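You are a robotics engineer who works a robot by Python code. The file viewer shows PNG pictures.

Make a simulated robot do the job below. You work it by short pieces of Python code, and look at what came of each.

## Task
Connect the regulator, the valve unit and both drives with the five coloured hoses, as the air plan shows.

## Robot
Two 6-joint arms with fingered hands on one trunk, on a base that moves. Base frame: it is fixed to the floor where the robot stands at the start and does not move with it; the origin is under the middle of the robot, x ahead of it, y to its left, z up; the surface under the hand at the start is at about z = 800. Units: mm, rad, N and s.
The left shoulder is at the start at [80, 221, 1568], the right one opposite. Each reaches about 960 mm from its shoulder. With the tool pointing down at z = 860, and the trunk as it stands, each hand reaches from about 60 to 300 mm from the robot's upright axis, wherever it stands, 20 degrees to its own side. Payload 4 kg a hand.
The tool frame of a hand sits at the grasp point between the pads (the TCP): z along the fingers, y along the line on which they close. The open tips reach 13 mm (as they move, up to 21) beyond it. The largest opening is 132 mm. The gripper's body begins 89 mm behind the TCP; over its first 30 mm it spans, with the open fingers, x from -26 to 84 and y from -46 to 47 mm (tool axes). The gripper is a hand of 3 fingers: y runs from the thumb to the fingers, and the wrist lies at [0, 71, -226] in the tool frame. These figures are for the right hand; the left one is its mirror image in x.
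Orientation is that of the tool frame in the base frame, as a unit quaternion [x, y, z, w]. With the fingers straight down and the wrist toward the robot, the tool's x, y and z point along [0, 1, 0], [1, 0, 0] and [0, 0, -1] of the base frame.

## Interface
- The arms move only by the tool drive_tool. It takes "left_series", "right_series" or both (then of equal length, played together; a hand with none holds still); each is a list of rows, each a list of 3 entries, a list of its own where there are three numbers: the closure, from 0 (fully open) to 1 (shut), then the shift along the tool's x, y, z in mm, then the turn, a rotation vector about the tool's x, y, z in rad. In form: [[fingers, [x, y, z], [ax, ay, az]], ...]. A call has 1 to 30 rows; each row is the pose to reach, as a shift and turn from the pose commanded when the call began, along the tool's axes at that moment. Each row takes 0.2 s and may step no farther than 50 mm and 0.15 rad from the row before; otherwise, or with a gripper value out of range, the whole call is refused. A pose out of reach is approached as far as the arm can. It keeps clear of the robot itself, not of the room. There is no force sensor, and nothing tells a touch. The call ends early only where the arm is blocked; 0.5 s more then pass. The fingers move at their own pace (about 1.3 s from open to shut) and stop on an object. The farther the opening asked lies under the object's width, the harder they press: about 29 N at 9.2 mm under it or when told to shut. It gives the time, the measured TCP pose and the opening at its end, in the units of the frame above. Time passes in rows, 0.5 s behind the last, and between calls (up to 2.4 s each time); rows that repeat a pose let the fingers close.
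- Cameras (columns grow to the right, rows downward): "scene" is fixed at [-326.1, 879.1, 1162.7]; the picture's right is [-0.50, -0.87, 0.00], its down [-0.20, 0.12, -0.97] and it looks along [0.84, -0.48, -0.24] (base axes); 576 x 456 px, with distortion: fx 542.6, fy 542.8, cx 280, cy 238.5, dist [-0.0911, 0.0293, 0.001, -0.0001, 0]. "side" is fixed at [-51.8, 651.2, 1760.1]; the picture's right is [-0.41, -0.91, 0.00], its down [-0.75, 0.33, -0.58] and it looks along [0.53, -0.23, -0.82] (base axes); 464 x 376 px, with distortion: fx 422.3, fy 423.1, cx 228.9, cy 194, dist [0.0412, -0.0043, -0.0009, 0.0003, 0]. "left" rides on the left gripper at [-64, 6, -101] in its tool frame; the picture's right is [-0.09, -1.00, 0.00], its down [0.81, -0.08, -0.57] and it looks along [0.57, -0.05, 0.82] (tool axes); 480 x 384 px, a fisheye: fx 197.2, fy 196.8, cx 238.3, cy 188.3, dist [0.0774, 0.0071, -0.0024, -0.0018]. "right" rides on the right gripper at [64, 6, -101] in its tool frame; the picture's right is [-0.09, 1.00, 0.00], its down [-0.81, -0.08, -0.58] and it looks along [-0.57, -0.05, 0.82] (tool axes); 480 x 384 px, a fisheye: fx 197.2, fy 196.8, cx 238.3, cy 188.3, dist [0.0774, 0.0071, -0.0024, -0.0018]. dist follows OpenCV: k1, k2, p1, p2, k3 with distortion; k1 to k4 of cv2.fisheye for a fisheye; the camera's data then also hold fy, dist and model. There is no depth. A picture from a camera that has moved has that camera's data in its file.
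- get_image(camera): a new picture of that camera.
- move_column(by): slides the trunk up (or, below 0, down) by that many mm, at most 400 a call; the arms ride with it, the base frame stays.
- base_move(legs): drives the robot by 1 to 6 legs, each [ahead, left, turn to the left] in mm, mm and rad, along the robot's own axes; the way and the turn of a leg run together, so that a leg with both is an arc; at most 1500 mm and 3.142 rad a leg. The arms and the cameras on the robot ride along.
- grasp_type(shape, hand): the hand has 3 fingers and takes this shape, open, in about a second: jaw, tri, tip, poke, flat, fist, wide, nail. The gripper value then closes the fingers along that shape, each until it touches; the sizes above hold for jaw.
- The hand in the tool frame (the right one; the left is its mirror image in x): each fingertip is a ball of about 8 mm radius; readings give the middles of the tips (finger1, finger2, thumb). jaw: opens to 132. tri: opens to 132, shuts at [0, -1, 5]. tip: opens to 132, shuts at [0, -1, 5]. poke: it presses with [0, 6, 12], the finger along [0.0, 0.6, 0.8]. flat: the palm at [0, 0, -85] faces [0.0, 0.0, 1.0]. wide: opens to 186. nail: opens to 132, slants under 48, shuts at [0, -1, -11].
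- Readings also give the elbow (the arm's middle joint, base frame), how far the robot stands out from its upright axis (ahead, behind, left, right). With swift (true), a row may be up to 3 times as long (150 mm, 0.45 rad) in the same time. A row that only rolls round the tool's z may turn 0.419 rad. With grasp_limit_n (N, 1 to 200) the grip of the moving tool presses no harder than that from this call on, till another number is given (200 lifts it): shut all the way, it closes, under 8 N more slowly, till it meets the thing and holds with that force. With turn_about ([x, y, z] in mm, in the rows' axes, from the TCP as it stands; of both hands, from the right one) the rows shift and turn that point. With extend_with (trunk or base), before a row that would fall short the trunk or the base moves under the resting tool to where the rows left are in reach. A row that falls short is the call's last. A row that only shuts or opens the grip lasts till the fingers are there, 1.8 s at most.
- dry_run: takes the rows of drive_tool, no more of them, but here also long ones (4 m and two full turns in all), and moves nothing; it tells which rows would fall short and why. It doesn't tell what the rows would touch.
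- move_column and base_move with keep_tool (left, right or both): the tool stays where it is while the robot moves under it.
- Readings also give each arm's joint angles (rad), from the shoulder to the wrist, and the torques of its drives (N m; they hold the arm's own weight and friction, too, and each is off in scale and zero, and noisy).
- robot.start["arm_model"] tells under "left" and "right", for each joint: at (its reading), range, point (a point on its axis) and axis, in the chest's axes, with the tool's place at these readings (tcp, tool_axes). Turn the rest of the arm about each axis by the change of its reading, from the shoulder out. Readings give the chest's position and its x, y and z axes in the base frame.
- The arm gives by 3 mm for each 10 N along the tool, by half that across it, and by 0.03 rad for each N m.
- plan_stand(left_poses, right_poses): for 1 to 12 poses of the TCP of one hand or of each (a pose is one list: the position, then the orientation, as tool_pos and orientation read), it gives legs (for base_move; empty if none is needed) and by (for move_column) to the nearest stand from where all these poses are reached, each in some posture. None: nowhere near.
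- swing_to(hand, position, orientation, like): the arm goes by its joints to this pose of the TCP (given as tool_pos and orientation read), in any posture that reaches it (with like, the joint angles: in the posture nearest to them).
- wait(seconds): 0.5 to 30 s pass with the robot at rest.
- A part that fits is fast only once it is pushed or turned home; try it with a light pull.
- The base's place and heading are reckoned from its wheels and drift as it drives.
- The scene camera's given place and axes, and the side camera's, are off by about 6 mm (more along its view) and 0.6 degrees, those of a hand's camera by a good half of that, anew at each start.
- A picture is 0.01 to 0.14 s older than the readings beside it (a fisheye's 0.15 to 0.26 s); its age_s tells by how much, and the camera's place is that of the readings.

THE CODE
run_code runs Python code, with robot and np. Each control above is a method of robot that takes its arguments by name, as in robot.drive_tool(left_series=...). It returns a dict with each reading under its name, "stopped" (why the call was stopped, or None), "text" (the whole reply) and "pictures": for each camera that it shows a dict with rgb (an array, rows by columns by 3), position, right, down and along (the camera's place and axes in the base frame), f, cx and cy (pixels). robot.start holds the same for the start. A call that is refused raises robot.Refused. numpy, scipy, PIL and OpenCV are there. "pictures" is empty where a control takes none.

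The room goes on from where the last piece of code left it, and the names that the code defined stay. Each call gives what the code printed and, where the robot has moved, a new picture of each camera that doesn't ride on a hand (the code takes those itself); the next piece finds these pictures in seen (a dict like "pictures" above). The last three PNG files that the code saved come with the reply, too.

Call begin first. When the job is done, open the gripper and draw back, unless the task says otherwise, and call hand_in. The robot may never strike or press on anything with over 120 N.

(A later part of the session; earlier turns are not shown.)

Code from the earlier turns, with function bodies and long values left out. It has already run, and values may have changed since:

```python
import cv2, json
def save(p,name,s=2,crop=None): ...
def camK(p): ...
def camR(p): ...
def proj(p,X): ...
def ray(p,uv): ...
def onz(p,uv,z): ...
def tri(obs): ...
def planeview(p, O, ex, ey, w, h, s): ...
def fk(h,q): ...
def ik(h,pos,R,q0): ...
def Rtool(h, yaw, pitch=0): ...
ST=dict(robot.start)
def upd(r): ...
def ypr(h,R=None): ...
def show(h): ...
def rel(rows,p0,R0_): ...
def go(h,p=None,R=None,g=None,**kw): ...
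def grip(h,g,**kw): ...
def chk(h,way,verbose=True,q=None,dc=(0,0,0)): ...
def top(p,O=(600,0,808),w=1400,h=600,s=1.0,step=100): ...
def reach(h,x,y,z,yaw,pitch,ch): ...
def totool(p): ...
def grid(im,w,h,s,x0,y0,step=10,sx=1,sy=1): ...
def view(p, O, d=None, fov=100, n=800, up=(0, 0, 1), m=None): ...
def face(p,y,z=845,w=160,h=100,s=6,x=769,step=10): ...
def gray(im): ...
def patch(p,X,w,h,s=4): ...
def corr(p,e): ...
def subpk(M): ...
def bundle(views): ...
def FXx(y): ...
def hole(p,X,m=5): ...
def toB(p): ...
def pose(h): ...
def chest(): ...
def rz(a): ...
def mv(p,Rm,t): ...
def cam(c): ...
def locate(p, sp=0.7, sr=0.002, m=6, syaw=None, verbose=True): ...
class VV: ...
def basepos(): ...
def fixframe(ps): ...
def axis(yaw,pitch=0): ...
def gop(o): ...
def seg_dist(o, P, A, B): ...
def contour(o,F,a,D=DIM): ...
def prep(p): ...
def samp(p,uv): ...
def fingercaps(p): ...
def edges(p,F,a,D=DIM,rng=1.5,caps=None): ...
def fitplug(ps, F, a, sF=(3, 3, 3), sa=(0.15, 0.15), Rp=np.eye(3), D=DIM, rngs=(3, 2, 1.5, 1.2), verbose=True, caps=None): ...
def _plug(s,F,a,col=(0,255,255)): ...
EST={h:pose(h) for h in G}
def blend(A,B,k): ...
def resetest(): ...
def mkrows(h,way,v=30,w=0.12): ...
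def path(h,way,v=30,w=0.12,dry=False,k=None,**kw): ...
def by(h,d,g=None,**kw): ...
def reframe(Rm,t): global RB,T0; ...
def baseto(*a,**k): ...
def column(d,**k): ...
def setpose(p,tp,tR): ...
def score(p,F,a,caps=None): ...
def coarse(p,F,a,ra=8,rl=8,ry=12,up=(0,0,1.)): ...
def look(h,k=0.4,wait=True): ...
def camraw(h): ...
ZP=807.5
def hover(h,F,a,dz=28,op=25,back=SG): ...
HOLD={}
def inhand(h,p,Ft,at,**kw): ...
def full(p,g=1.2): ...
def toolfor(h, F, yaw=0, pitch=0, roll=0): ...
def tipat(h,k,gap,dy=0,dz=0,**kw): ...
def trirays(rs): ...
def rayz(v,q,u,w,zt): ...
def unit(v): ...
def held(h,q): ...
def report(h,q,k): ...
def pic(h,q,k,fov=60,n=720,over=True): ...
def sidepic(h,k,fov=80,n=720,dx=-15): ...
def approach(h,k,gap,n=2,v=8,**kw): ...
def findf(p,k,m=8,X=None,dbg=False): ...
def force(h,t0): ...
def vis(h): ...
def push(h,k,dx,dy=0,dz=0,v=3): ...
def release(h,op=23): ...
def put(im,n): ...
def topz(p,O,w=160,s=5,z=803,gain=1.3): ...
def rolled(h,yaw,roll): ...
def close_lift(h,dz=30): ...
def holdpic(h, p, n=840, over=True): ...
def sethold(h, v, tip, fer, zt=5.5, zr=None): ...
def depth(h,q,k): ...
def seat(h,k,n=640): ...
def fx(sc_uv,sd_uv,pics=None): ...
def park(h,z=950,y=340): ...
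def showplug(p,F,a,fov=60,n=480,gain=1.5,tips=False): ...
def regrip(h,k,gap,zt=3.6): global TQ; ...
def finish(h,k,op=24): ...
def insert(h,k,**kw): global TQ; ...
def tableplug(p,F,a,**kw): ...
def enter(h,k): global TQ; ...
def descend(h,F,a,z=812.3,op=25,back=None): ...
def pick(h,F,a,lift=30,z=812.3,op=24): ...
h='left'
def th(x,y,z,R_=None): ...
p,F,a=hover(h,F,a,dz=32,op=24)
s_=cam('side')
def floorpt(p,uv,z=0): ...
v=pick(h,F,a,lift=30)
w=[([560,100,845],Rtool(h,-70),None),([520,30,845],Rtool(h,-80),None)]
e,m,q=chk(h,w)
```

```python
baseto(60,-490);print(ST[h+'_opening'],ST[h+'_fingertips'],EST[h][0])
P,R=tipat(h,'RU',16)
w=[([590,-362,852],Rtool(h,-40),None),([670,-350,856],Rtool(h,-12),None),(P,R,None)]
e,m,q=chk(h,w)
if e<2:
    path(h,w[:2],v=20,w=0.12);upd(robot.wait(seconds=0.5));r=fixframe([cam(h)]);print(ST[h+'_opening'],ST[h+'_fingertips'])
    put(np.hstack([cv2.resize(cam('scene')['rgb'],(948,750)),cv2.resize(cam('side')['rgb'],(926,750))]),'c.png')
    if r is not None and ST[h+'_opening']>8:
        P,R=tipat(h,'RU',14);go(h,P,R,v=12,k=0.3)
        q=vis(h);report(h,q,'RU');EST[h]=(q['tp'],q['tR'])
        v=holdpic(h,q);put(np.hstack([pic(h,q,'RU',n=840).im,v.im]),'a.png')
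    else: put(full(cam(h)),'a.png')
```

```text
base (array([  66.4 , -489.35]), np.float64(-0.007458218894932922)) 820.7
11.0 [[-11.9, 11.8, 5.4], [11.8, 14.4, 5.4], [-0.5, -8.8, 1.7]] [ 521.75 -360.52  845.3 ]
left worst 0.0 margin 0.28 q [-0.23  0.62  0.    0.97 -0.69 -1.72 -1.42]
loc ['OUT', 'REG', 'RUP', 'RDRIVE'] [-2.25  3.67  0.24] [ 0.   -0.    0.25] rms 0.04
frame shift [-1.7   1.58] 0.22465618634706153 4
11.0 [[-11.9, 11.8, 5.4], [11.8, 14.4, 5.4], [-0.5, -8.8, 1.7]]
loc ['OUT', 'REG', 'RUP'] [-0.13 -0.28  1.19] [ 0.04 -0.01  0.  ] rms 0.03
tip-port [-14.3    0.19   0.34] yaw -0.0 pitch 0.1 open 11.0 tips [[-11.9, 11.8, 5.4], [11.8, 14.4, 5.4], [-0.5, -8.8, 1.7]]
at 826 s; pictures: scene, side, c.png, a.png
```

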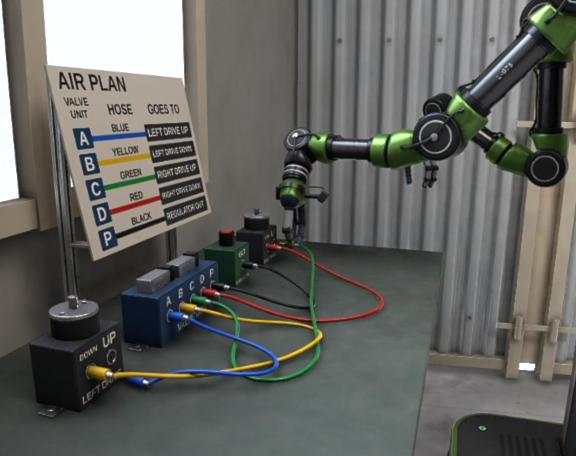

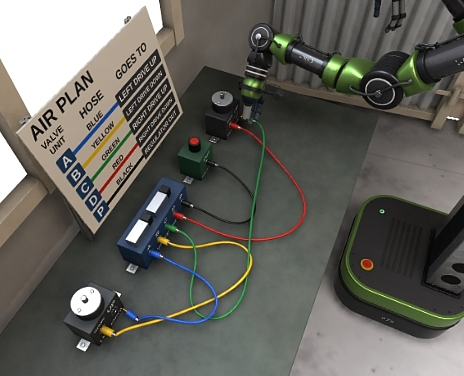

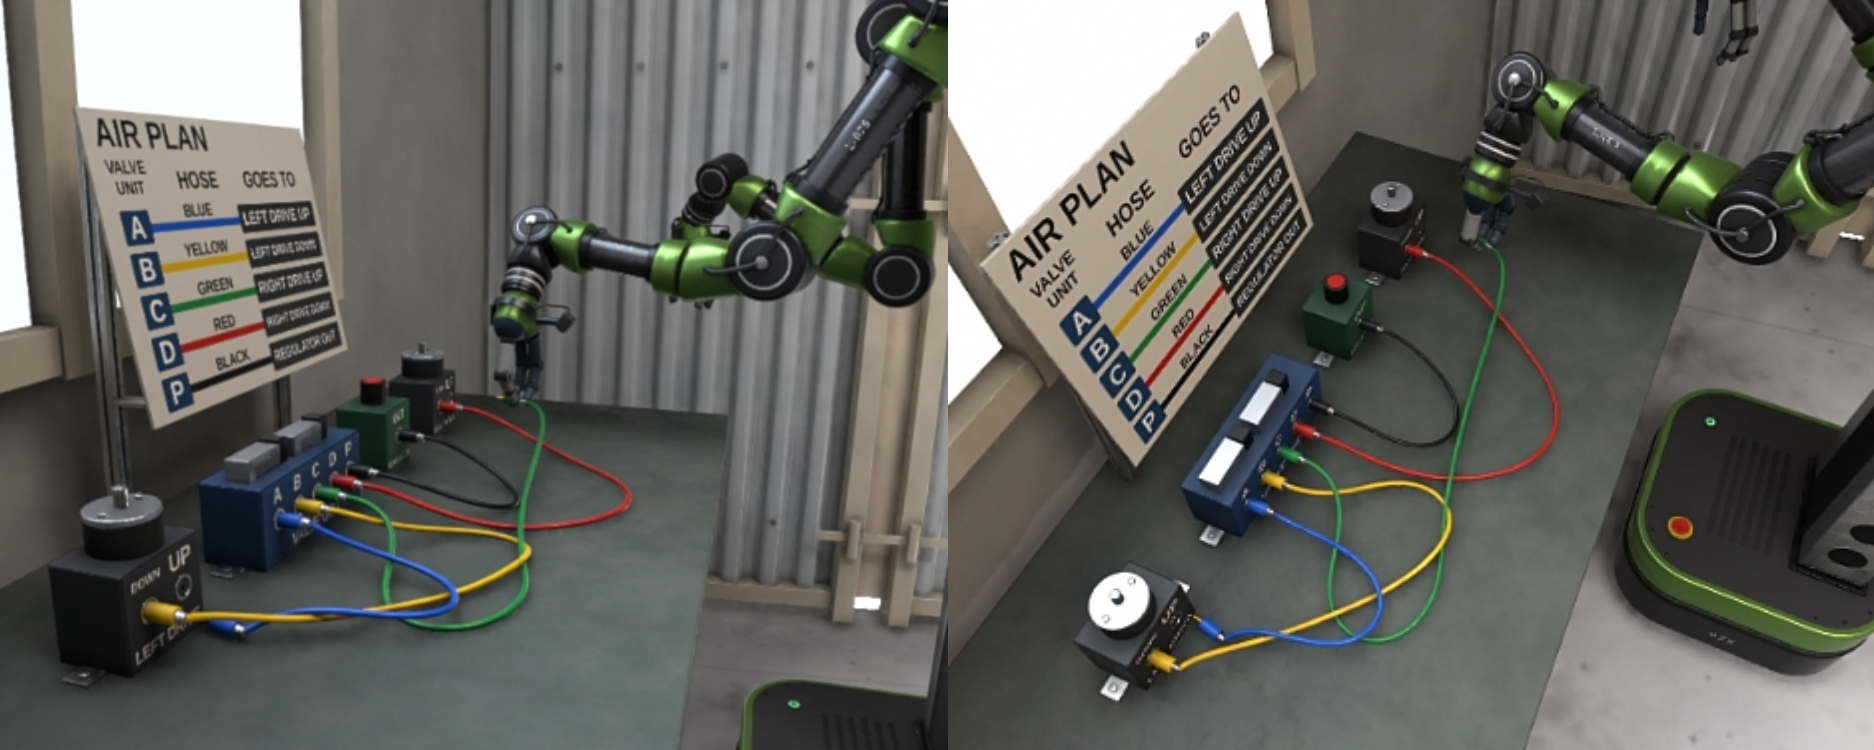

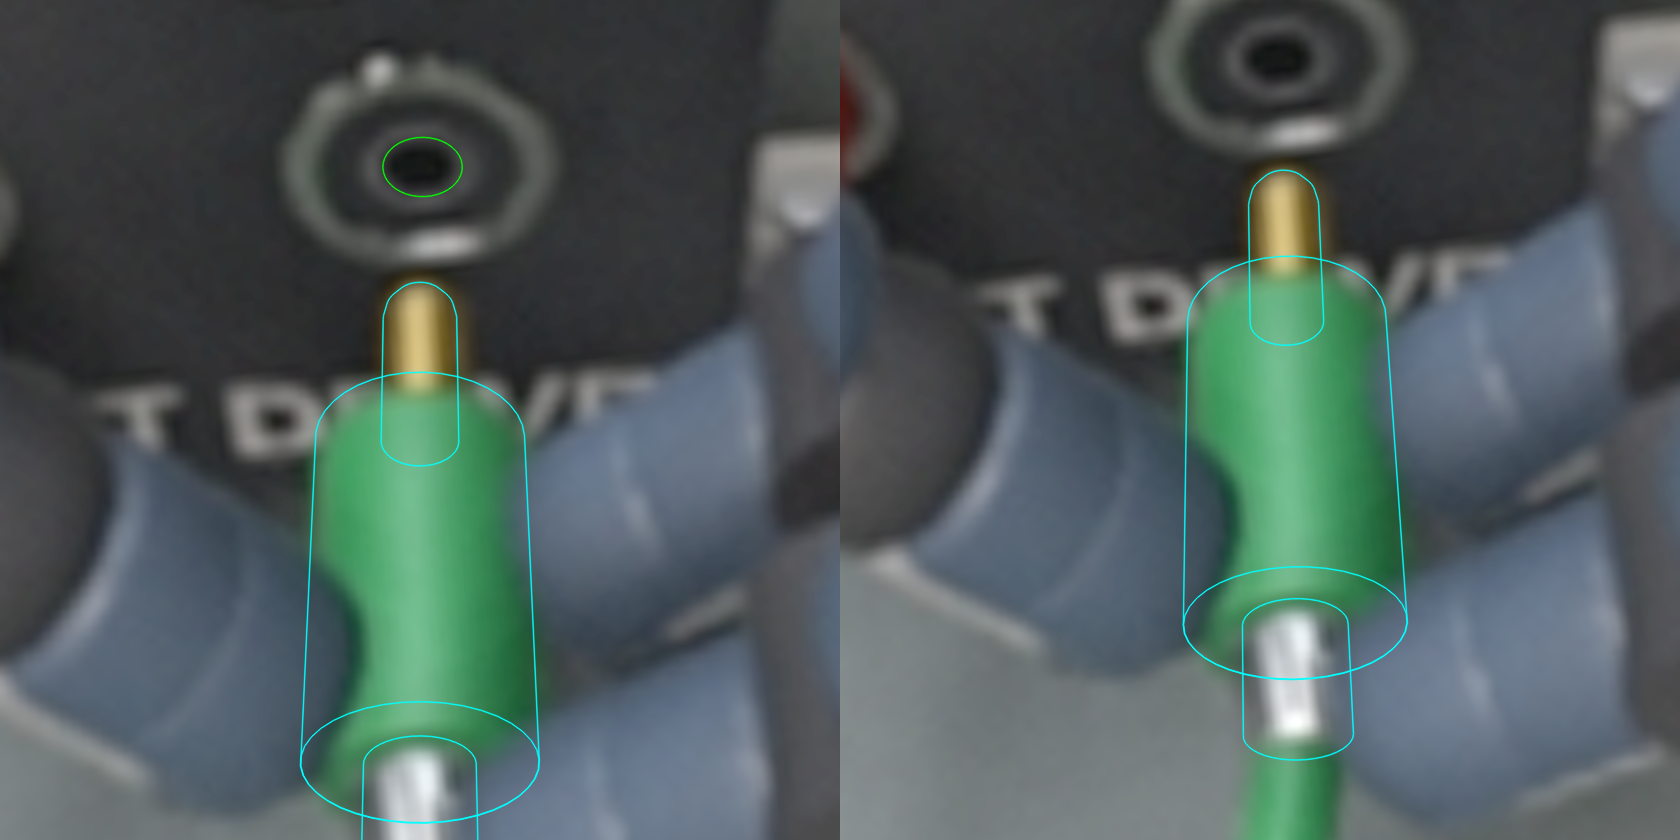

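```python
sethold(h,v,(446,167),(460,739),5.9,5.8);HOLD[h]=(HOLD[h][0]-0.7*HOLD[h][1],HOLD[h][1])
ok=insert(h,'RU');print(ok,ST[h+'_opening'])
```

```text
hold [21.62  2.21  5.88] [1.0, -0.014, 0.002] length 50.9
loc ['OUT', 'RUP'] [ 0.24 -0.43  0.93] [ 0.04 -0.02 -0.02] rms 0.03
tip-port [-3.29 -0.7   0.74] yaw -0.0 pitch -0.0 open 11.0 tips [[-11.9, 11.8, 5.4], [11.8, 14.4, 5.4], [-0.5, -8.8, 1.7]]
loc ['OUT', 'RUP'] [ 0.83  0.21 -0.33] [-0.09  0.    0.04] rms 0.07
tip-port [-2.22 -0.07 -1.01] yaw 0.0 pitch -0.1 open 11.0 tips [[-11.9, 11.8, 5.4], [11.8, 14.4, 5.4], [-0.5, -8.8, 1.7]]
loc ['OUT', 'RUP'] [0.84 0.31 0.37] [-0.08 -0.01  0.06] rms 0.08
tip-port [-2.4   0.45  0.14] yaw 0.0 pitch -0.1 open 11.0 tips [[-11.9, 11.8, 5.4], [11.8, 14.4, 5.4], [-0.5, -8.8, 1.7]]
loc ['RUP'] [-0.01  0.21 -0.  ] [0. 0. 0.] rms 0.0
tip-port [ 4.98  0.25 -0.27] yaw 0.0 pitch -0.1 open 10.9 tips [[-11.9, 11.8, 5.4], [11.8, 14.4, 5.4], [-0.5, -8.8, 1.7]]
behind command [0.51 0.18 0.38] reading [1.52 1.34 1.06] force [ 1.53 -1.83  1.43]
loc ['RUP'] [ 0.29 -0.59  0.14] [-0. -0. -0.] rms 0.01
tip-port [ 9.61  0.22 -0.3 ] yaw -0.2 pitch -0.4 open 10.9 tips [[-11.9, 11.8, 5.4], [11.8, 14.4, 5.4], [-0.5, -8.8, 1.7]]
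behind command [2.84 0.1  0.21] reading [ 2.8  -0.52  0.76] force [ 6.79 -0.29 -0.02]
loc ['RUP'] [0.47 0.46 0.27] [ 0.   -0.01  0.  ] rms 0.01
tip-port [11.18  0.31 -0.8 ] yaw -0.1 pitch -0.7 open 10.9 tips [[-11.9, 11.8, 5.4], [11.8, 14.4, 5.4], [-0.5, -8.8, 1.7]]
behind command [4.25 0.04 0.57] reading [5.21 0.49 1.06] force [10.85 -0.51 -0.45]
loc ['RUP'] [0.14 0.24 0.08] [ 0. -0.  0.] rms 0.0
tip-port [11.57  0.3  -0.21] yaw -0.2 pitch -0.7 open 11.0 tips [[-12.7, 13.3, 5.0], [11.8, 14.4, 5.4], [-0.5, -8.8, 1.7]]
behind command [ 6.85  0.02 -0.05] reading [ 6.8   0.37 -0.14] force [15.63  0.39 -0.5 ]
loc ['RUP'] [0.98 0.71 0.5 ] [ 0.   -0.01  0.  ] rms 0.01
tip-port [16.56  0.4  -0.97] yaw -0.1 pitch -0.7 open 11.0 tips [[-12.5, 11.9, 5.8], [11.8, 14.4, 5.4], [-0.5, -8.8, 1.7]]
behind command [ 4.87 -0.05  0.71] reading [5.95 0.59 1.26] force [14.56 -0.87 -0.96]
--- pull
loc ['RUP'] [1.37 0.09 0.66] [ 0.   -0.02  0.  ] rms 0.02
tip-port [15.2   0.42  0.62] yaw 0.0 pitch -0.0 open 10.9 tips [[-12.5, 11.9, 5.8], [11.8, 14.4, 5.4], [-0.5, -8.8, 1.7]]
behind command [-2.14  0.02 -0.46] reading [-3.05  0.4   0.46] force [-6.43 -0.55  1.75]
HOME 16.6 PULLED 15.2 with -6.4 N
True 11.0
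at 840 s; pictures: scene, side, a.png
```

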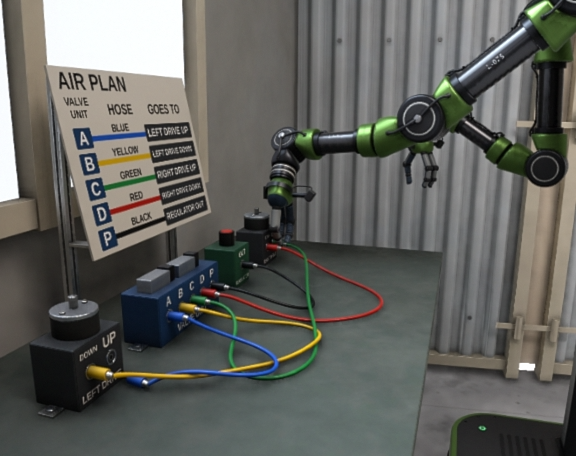

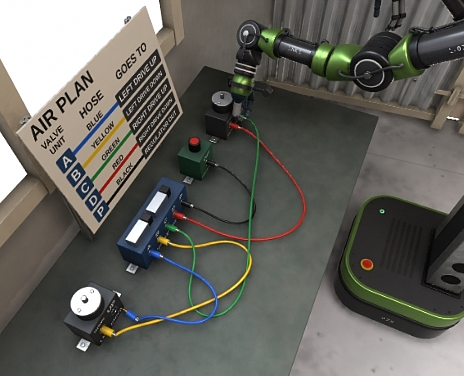

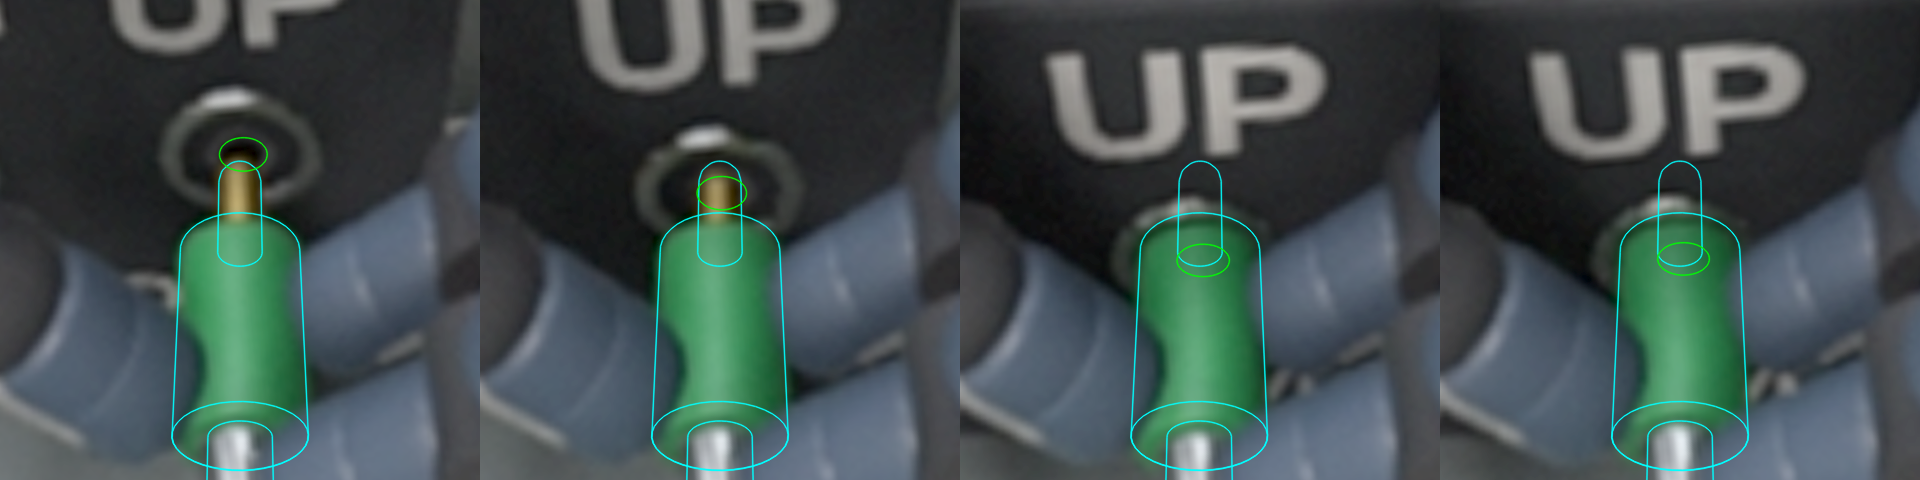

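```python
release(h,23)
put(seat(h,'RU'),'a.png')
w=[([660,-330,910],Rtool(h,-5),gop(70)),([600,-290,905],Rtool(h,-10),gop(90))]
e,m,q=chk(h,w)
if e<2:
    path(h,w);baseto(60,100)
    upd(robot.wait(seconds=0.7));r=fixframe([cam(h)]);print(basepos())
    p=look(h);show(h);put(topz(p,(650,300),260,4,805),'b.png');put(full(p),'c.png')
```

```text
open 23.5 [[-11.9, 19.6, 4.3], [11.8, 18.6, 4.9], [-0.5, -20.3, 4.1]]
loc ['OUT', 'RUP'] [-0.04  0.86  0.48] [-0.   -0.01  0.04] rms 0.04
left worst 0.0 margin 0.1 q [-0.2   0.24  0.    1.71 -0.74 -1.87 -1.81]
base (array([50.15, 99.31]), np.float64(0.0014627712417971672)) 849.7
loc ['A', 'LDOWN', 'LUP', 'LDRIVE'] [ 0.07 -4.5   0.08] [-0.03 -0.    0.31] rms 0.02
frame shift [ 0.8  -5.65] 0.19522983456348844 4
(array([51.02, 93.74]), np.float64(0.004870174653053838))
left t 850.9 pos [591.72 291.62 905.3 ] ypr [-9.92  0.17  0.19] open 91.1 q [-0.21  0.23  0.    1.72 -0.74 -1.87 -1.79]
at 851 s; pictures: scene, side, a.png, b.png, c.png
```

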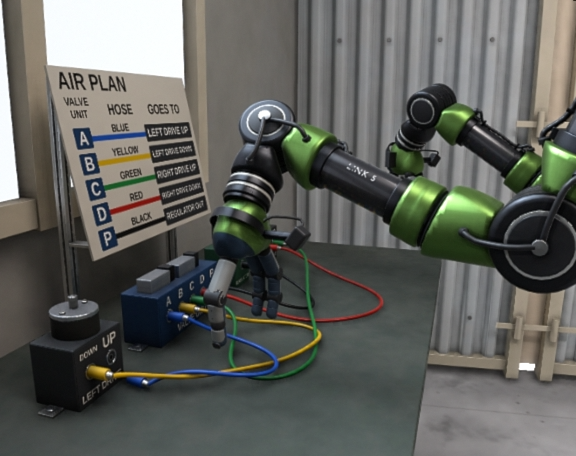

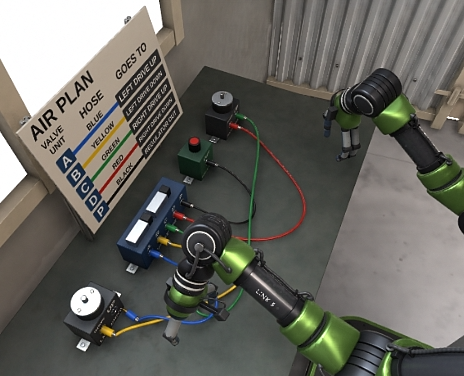

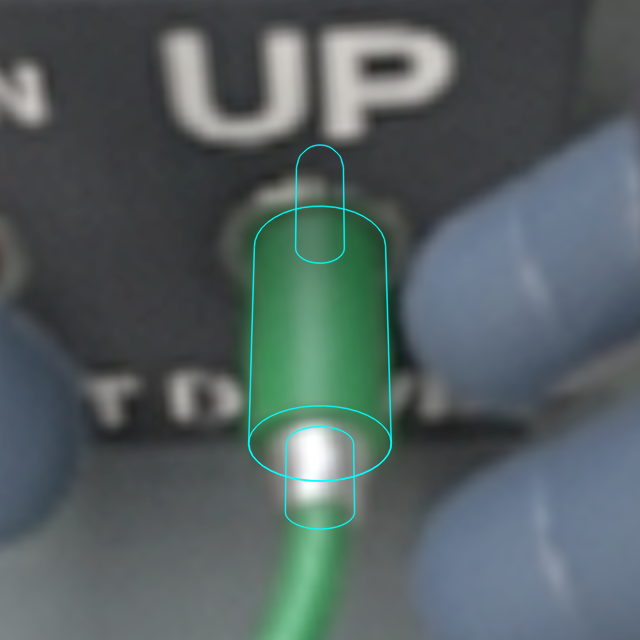

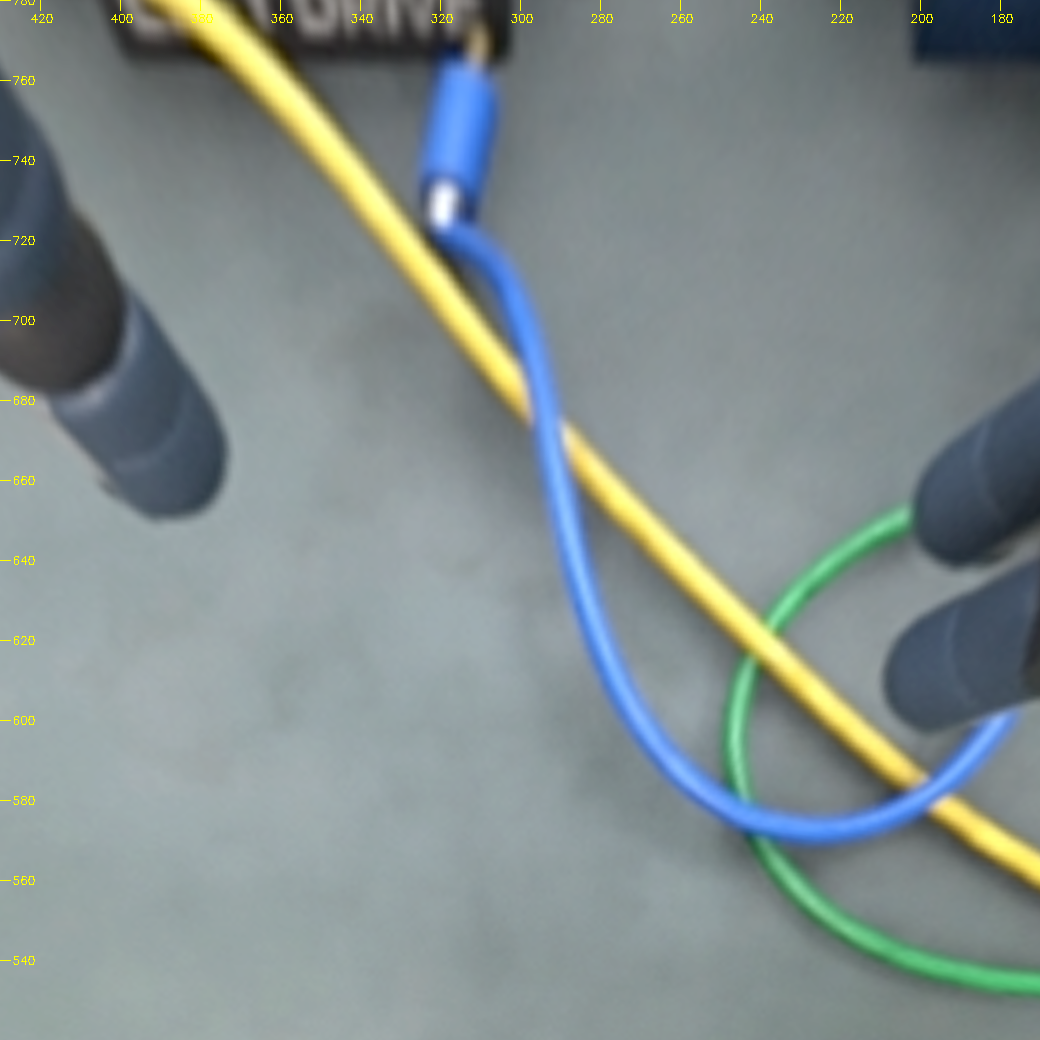

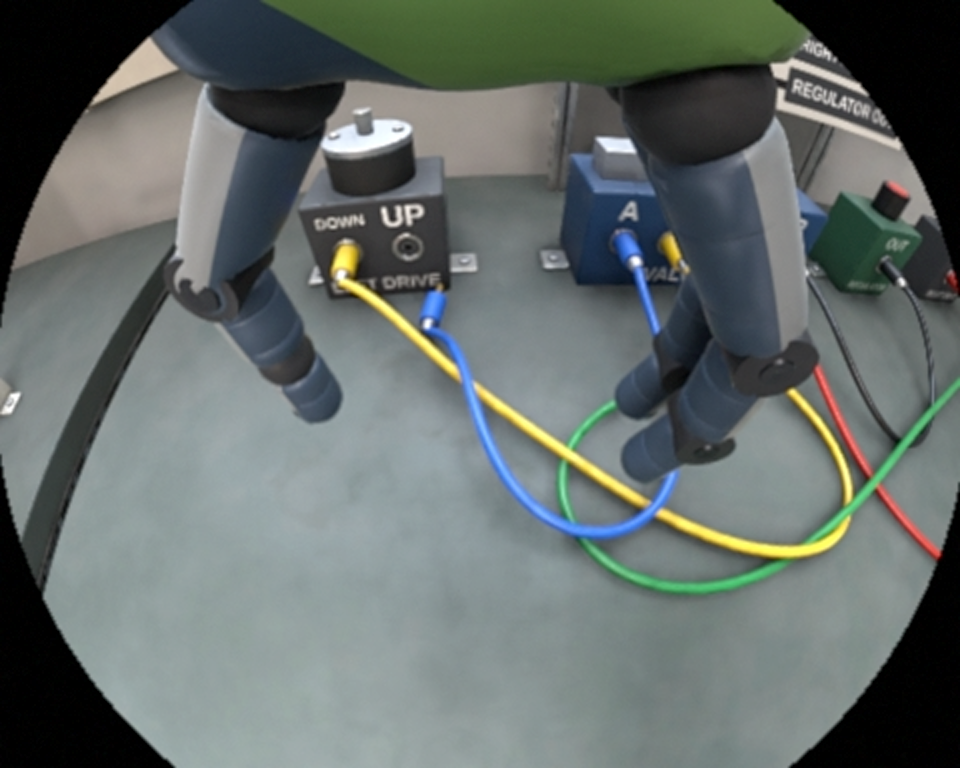

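```python
p1=vis(h)
w=[([600,380,900],Rtool(h,-10),gop(125))]
e,m,q=chk(h,w);path(h,w);p2=vis(h)
w=[([620,250,900],Rtool(h,-10),gop(125))]
e,m,q=chk(h,w);path(h,w);p3=vis(h)
def colscore(p,P,col):
    uv=proj(p,P).astype(np.float32);im=p['rgb'].astype(np.float32)
    c=cv2.remap(im,uv[:,0].reshape(1,-1),uv[:,1].reshape(1,-1),cv2.INTER_LINEAR)[0]
    if col=='b': return np.clip((c[:,2]-c[:,0]-35)/80,0,1.5)
    if col=='y': return np.clip((c[:,0]-c[:,2]-10)/100,0,1.5)
    if col=='g': return np.clip((c[:,1]-c[:,0]-20)/60,0,1.5)
def sect(ps,x,col,y0,y1):
    Y,Z=np.meshgrid(np.arange(y0,y1,1.),np.arange(800,860,1.));P=np.c_[np.full(Y.size,x),Y.ravel(),Z.ravel()]
    s=np.ones(len(P))
    for p in ps: s*=colscore(p,P,col)
    s=cv2.GaussianBlur(s.reshape(Y.shape),(0,0),1.5);i=np.unravel_index(s.argmax(),s.shape);return x,Y[i],Z[i],round(float(s[i]),2)
for x in range(580,761,15): print('blue',sect([p1,p2,p3],x,'b',235,350),'yellow',sect([p1,p2,p3],x,'y',190,400))
put(np.hstack([full(p2),full(p3)]),'a.png')
```

```text
loc ['A', 'LDOWN', 'LUP', 'LDRIVE'] [ 0.11  0.8  -0.04] [-0.02  0.    0.04] rms 0.03
left worst 0.0 margin 0.2 q [-0.    0.23  0.    1.71 -0.7  -1.75 -1.94]
loc ['LDOWN', 'LUP'] [-0.65  1.16 -0.35] [0.01 0.02 0.02] rms 0.05
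left worst 0.0 margin 0.13 q [-0.27  0.33  0.    1.57 -0.74 -1.88 -1.72]
loc ['A', 'B', 'LUP', 'LDRIVE'] [-0.09  0.54  0.78] [-0.03 -0.02  0.03] rms 0.04
blue (580, np.float64(258.0), np.float64(816.0), 3.14) yellow (580, np.float64(190.0), np.float64(804.0), 0.0)
blue (595, np.float64(272.0), np.float64(816.0), 1.38) yellow (595, np.float64(217.0), np.float64(807.0), 2.6)
blue (610, np.float64(282.0), np.float64(822.0), 2.7) yellow (610, np.float64(227.0), np.float64(800.0), 0.27)
blue (625, np.float64(287.0), np.float64(823.0), 2.44) yellow (625, np.float64(262.0), np.float64(823.0), 0.01)
blue (640, np.float64(291.0), np.float64(824.0), 2.18) yellow (640, np.float64(269.0), np.float64(812.0), 1.53)
blue (655, np.float64(294.0), np.float64(825.0), 2.27) yellow (655, np.float64(280.0), np.float64(812.0), 0.75)
blue (670, np.float64(296.0), np.float64(823.0), 2.08) yellow (670, np.float64(303.0), np.float64(822.0), 1.21)
blue (685, np.float64(300.0), np.float64(821.0), 2.14) yellow (685, np.float64(313.0), np.float64(820.0), 2.34)
blue (700, np.float64(305.0), np.float64(816.0), 1.64) yellow (700, np.float64(329.0), np.float64(827.0), 1.94)
blue (715, np.float64(313.0), np.float64(811.0), 1.04) yellow (715, np.float64(346.0), np.float64(835.0), 1.99)
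blue (730, np.float64(317.0), np.float64(817.0), 3.23) yellow (730, np.float64(361.0), np.float64(837.0), 1.96)
blue (745, np.float64(315.0), np.float64(809.0), 3.37) yellow (745, np.float64(369.0), np.float64(849.0), 1.2)
blue (760, np.float64(314.0), np.float64(800.0), 3.08) yellow (760, np.float64(373.0), np.float64(846.0), 3.29)
at 855 s; pictures: scene, side, a.png
```

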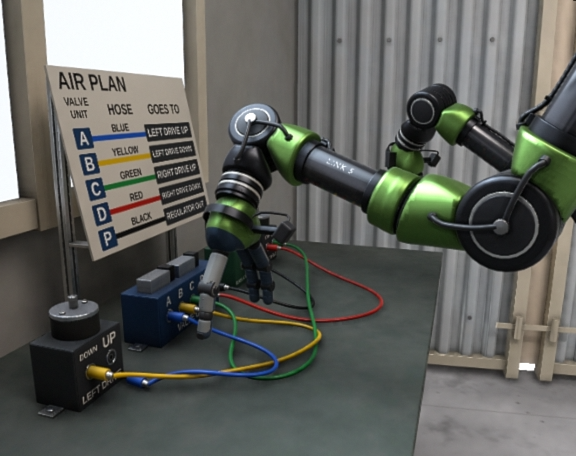

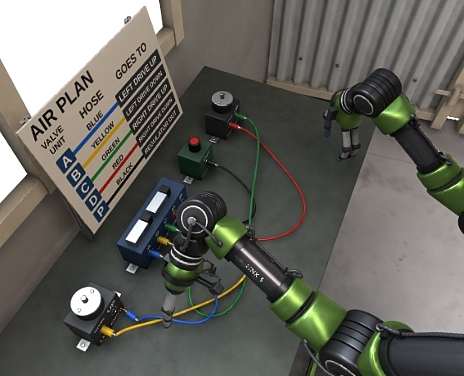

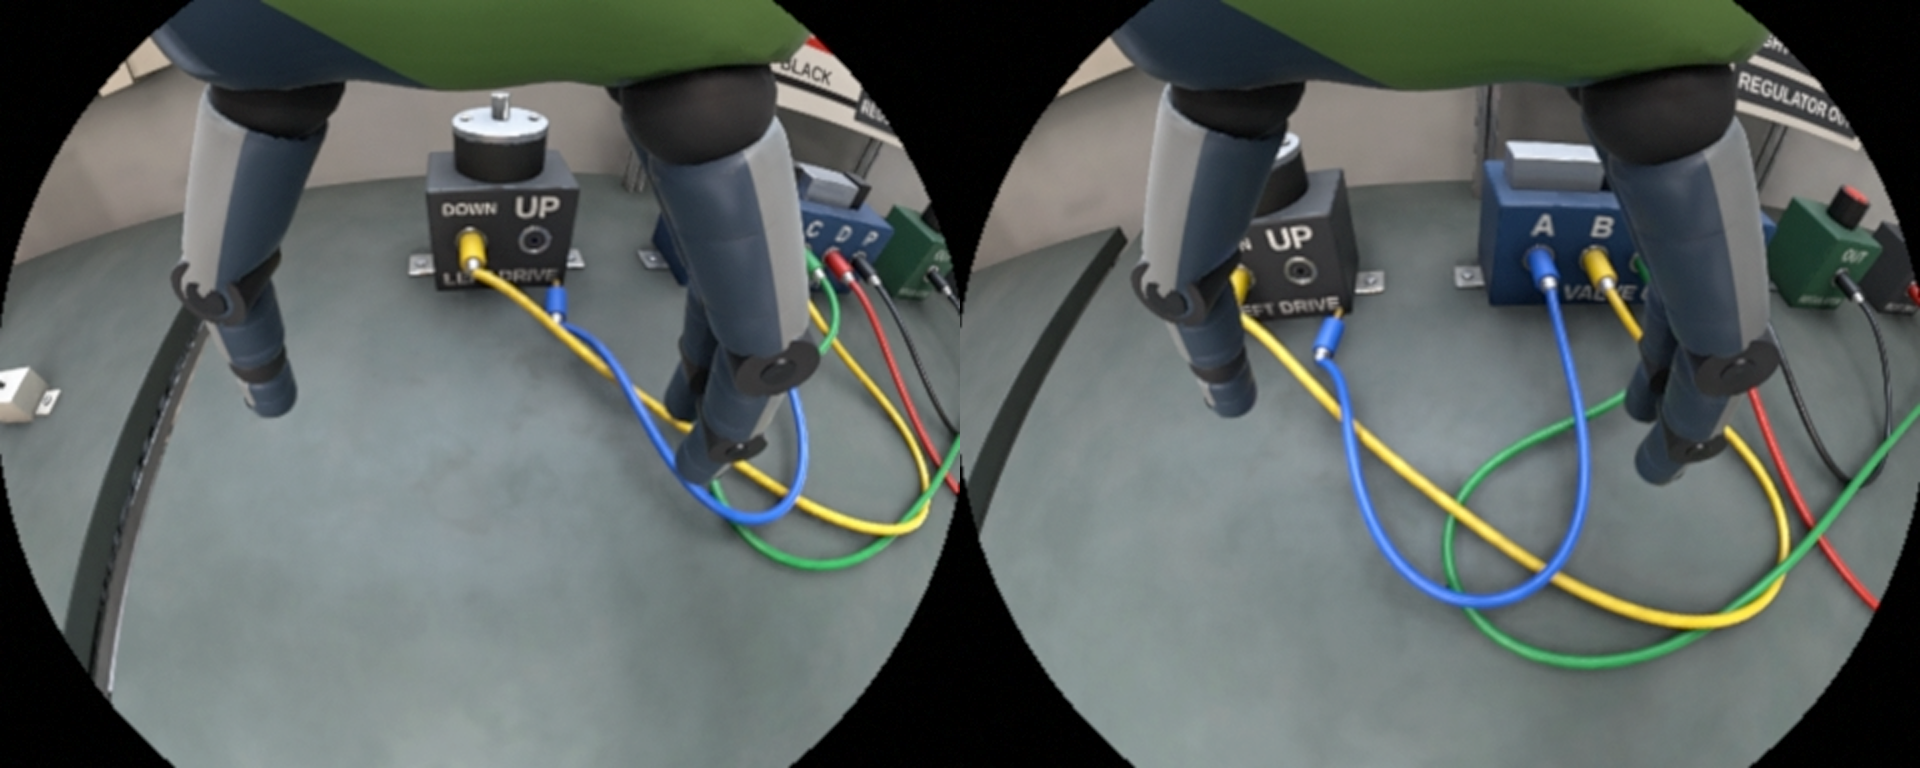

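```python
go(h,[600,330,905],Rtool(h,-10),gop(40))
baseto(60,-30);upd(robot.wait(seconds=0.7));r=fixframe([cam(h)]);print(basepos())
w=[([620,285.5,870],Rtool(h,12),gop(22)),([620,285.5,845],None,None)]
e,m,q=chk(h,w+[([620,285.5,825],None,None),([590,290,885],Rtool(h,12,15),None),([570,340,880],Rtool(h,20,15),None)])
if e<2:
    path(h,w,v=20);p=vis(h);EST[h]=(p['tp'],p['tR']);show(h)
    put(topz(p,(640,290),160,5,823),'a.png');put(full(p),'b.png')
```

```text
base (array([ 60.34, -32.3 ]), np.float64(-0.006129825346946061)) 859.1
loc ['A', 'B', 'C'] [-0.6   1.37  0.29] [-0.02 -0.03  0.1 ] rms 0.03
frame shift [-0.22  0.97] 0.06295742473224746 3
(array([ 60.1 , -31.19]), np.float64(-0.005031010996791818))
left worst 0.0 margin 0.15 q [ 0.17  0.08  0.    1.82 -0.74 -1.74 -1.48]
loc ['B', 'C', 'D', 'LDOWN', 'LUP', 'LDRIVE'] [-0.37  0.77 -0.32] [-0.15  0.02  0.02] rms 0.13
left t 862.2 pos [619.24 286.64 844.3 ] ypr [12.2  -0.15 -0.31] open 21.3 q [ 0.07  0.3   0.    1.44 -0.7  -1.8  -1.56]
at 862 s; pictures: scene, side, a.png, b.png
```

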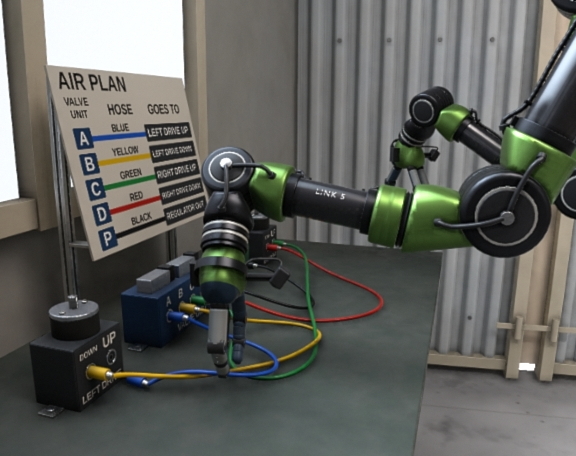

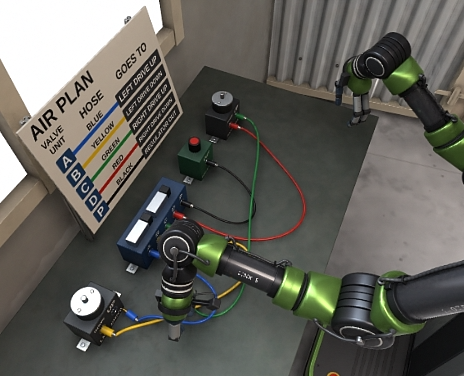

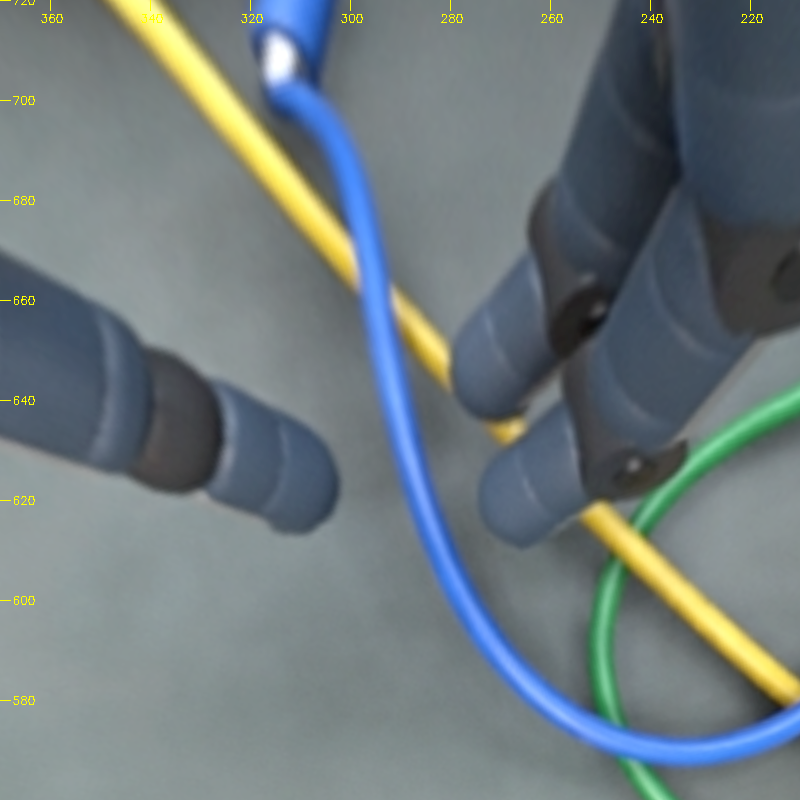

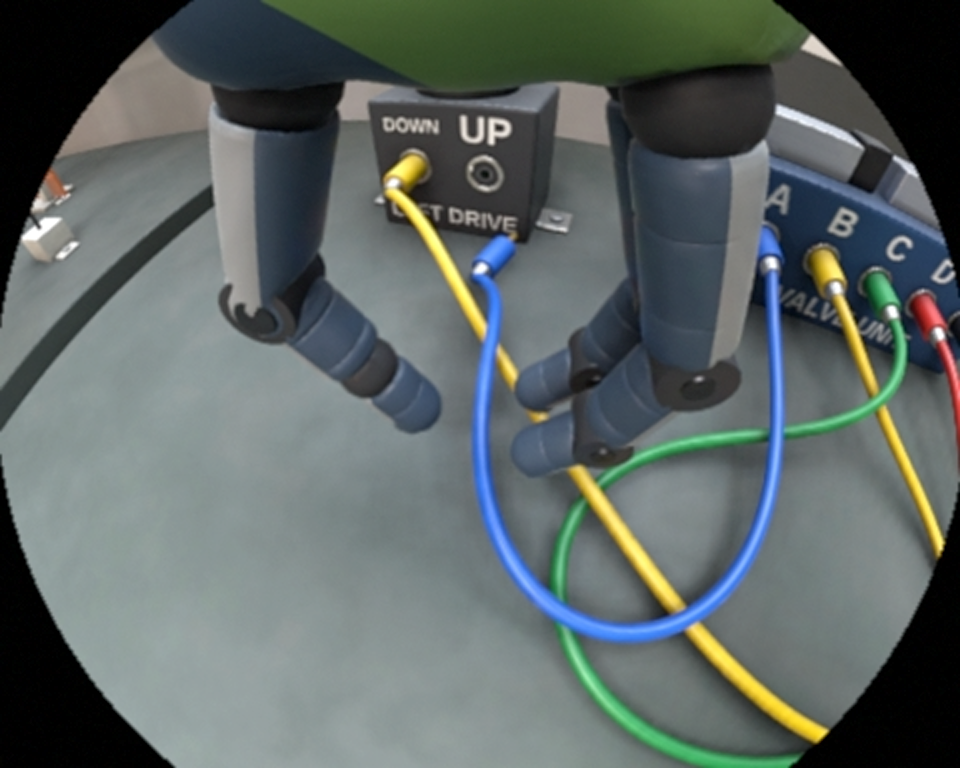

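```python
go(h,[619,286.5,826],None,v=6,k=0)
grip(h,1.0,grasp_limit_n=8);p=look(h);print(ST[h+'_opening'],ST[h+'_fingertips']);i1=full(p)
path(h,[([608,285,850],Rtool(h,12,6),None),([590,285,885],Rtool(h,12,15),None)],v=10,w=0.06)
p=look(h);print(ST[h+'_opening'],ST[h+'_fingertips']);put(np.hstack([i1,full(p)]),'a.png')
put(np.hstack([cv2.resize(cam('scene')['rgb'][230:456,0:340],None,fx=3,fy=3,interpolation=cv2.INTER_CUBIC),cv2.resize(cam('side')['rgb'][150:376,40:320],None,fx=3,fy=3,interpolation=cv2.INTER_CUBIC)]),'c.png')
```

```text
0.1 [[-12.7, 8.4, 5.7], [11.4, 6.4, 6.3], [-0.3, -11.1, 4.5]]
0.1 [[-12.7, 8.4, 5.7], [11.4, 6.4, 6.3], [-0.3, -11.1, 4.5]]
at 868 s; pictures: scene, side, a.png, c.png
```

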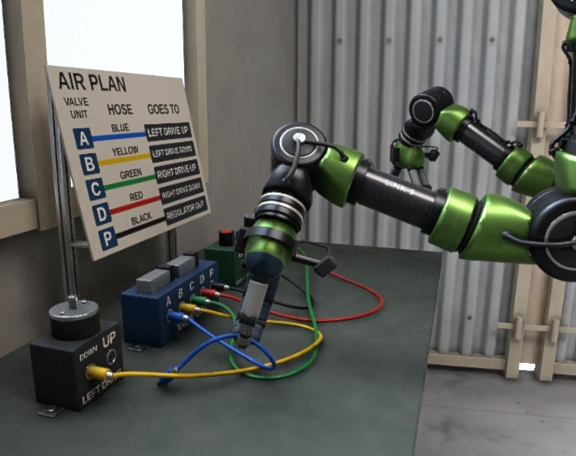

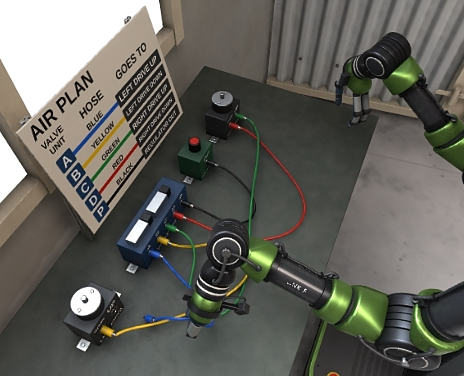

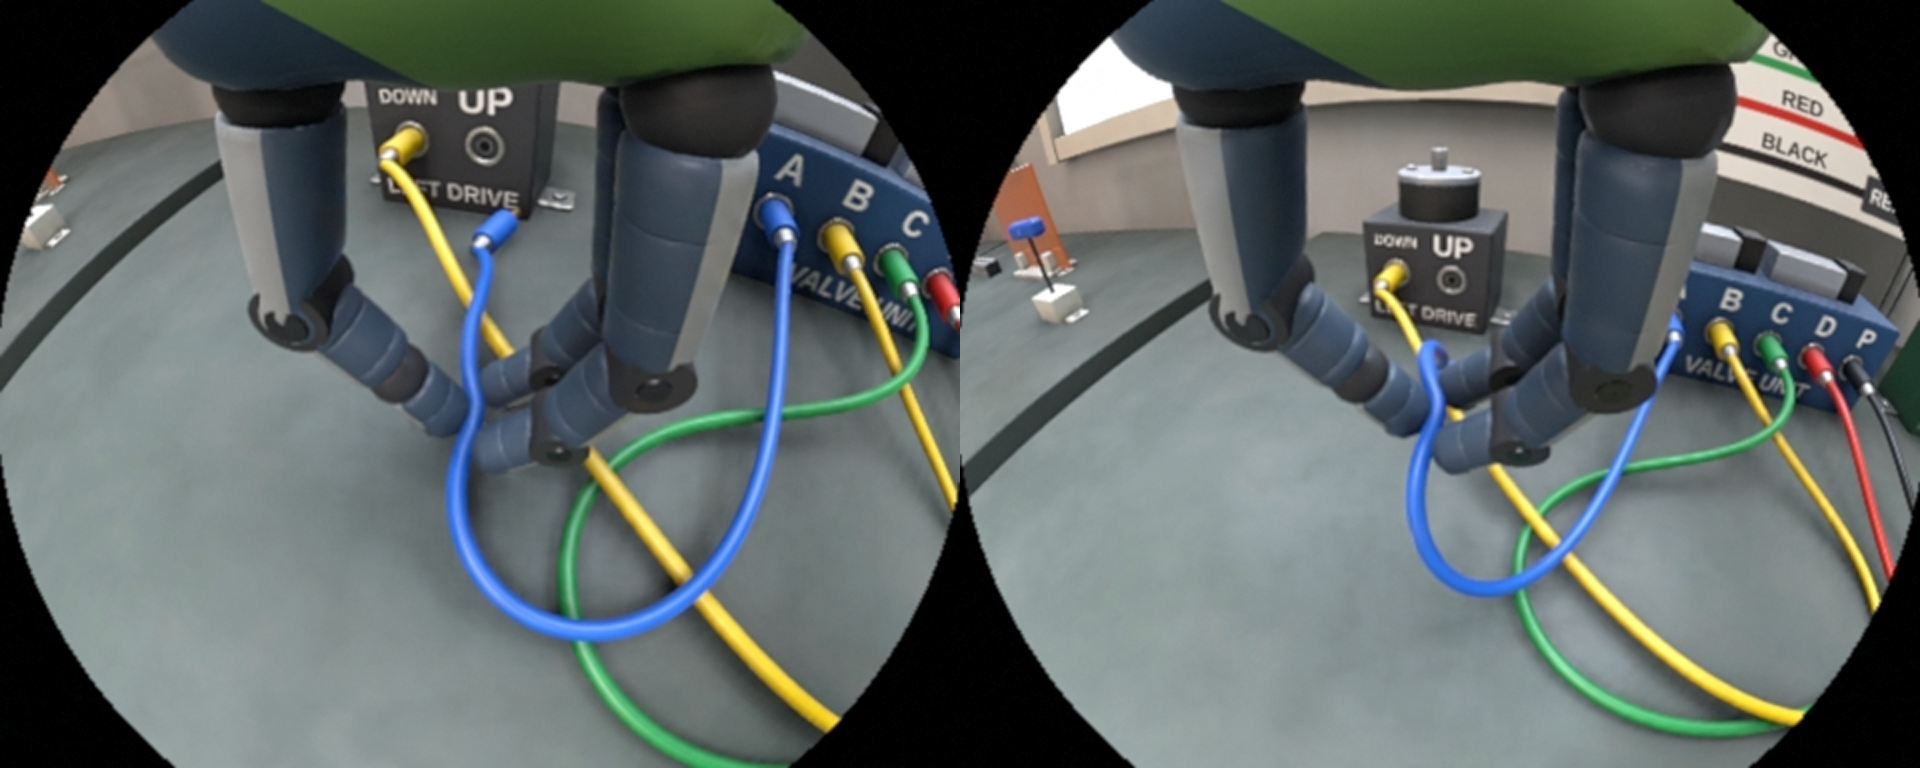

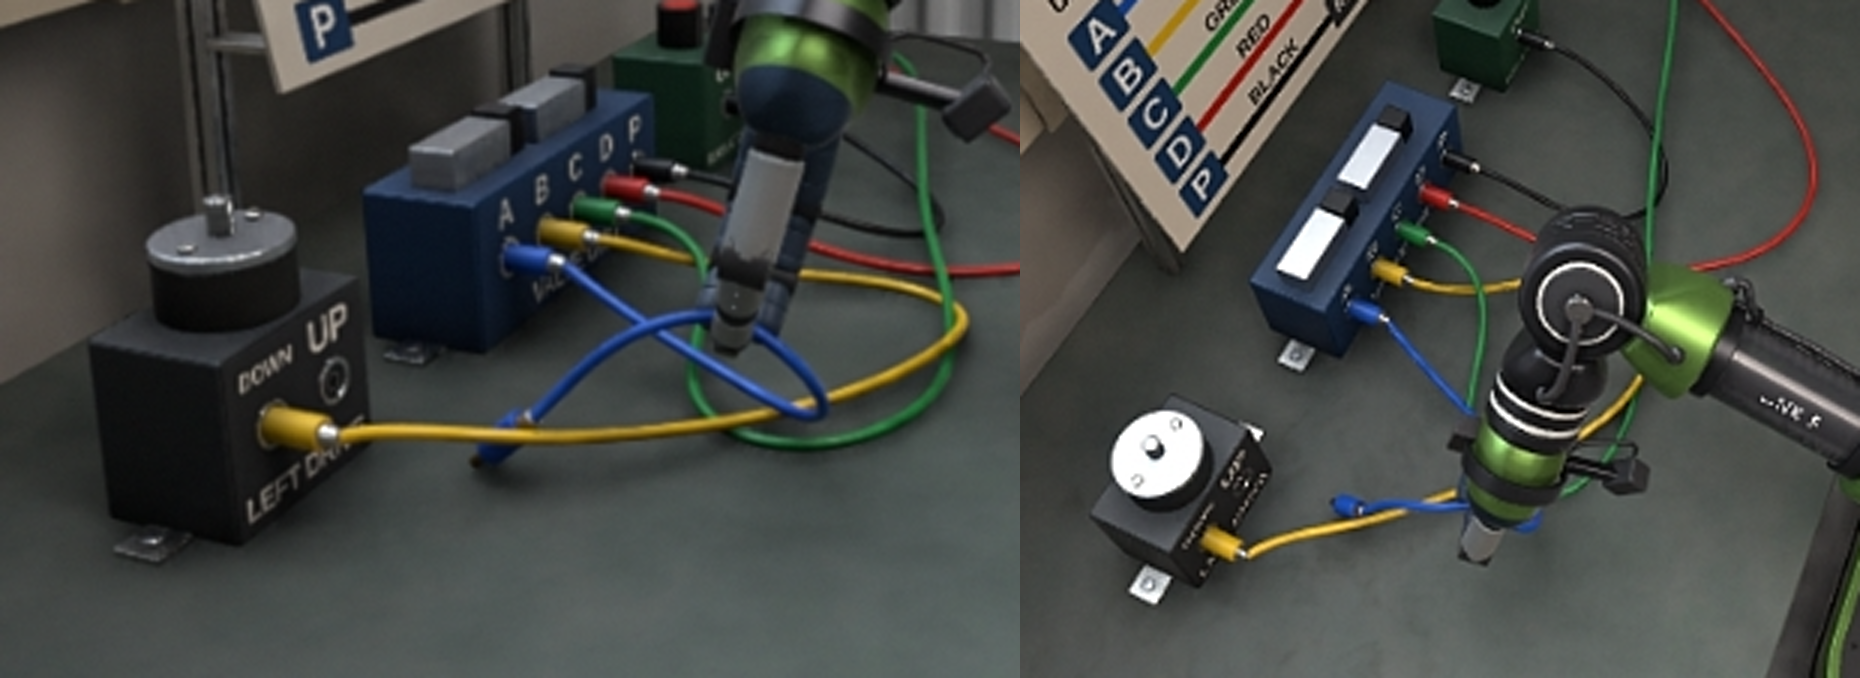

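```python
def both(): return np.hstack([cv2.resize(cam('scene')['rgb'][230:456,0:340],None,fx=3,fy=3,interpolation=cv2.INTER_CUBIC),cv2.resize(cam('side')['rgb'][150:376,40:320],None,fx=3,fy=3,interpolation=cv2.INTER_CUBIC)])
w=[([590,288,930],Rtool(h,12,15),None),([570,335,930],Rtool(h,20,15),None)]
e,m,q=chk(h,w)
if e<2:
    path(h,w[:1],v=8);upd(robot.wait(seconds=0.5));put(both(),'b.png')
    path(h,w[1:],v=8);p=look(h);put(both(),'c.png');put(full(p),'a.png')
```

```text
left worst 0.0 margin 0.15 q [ 0.15  0.12  0.    1.92 -0.77 -1.85 -1.57]
at 874 s; pictures: scene, side, b.png, c.png, a.png
```

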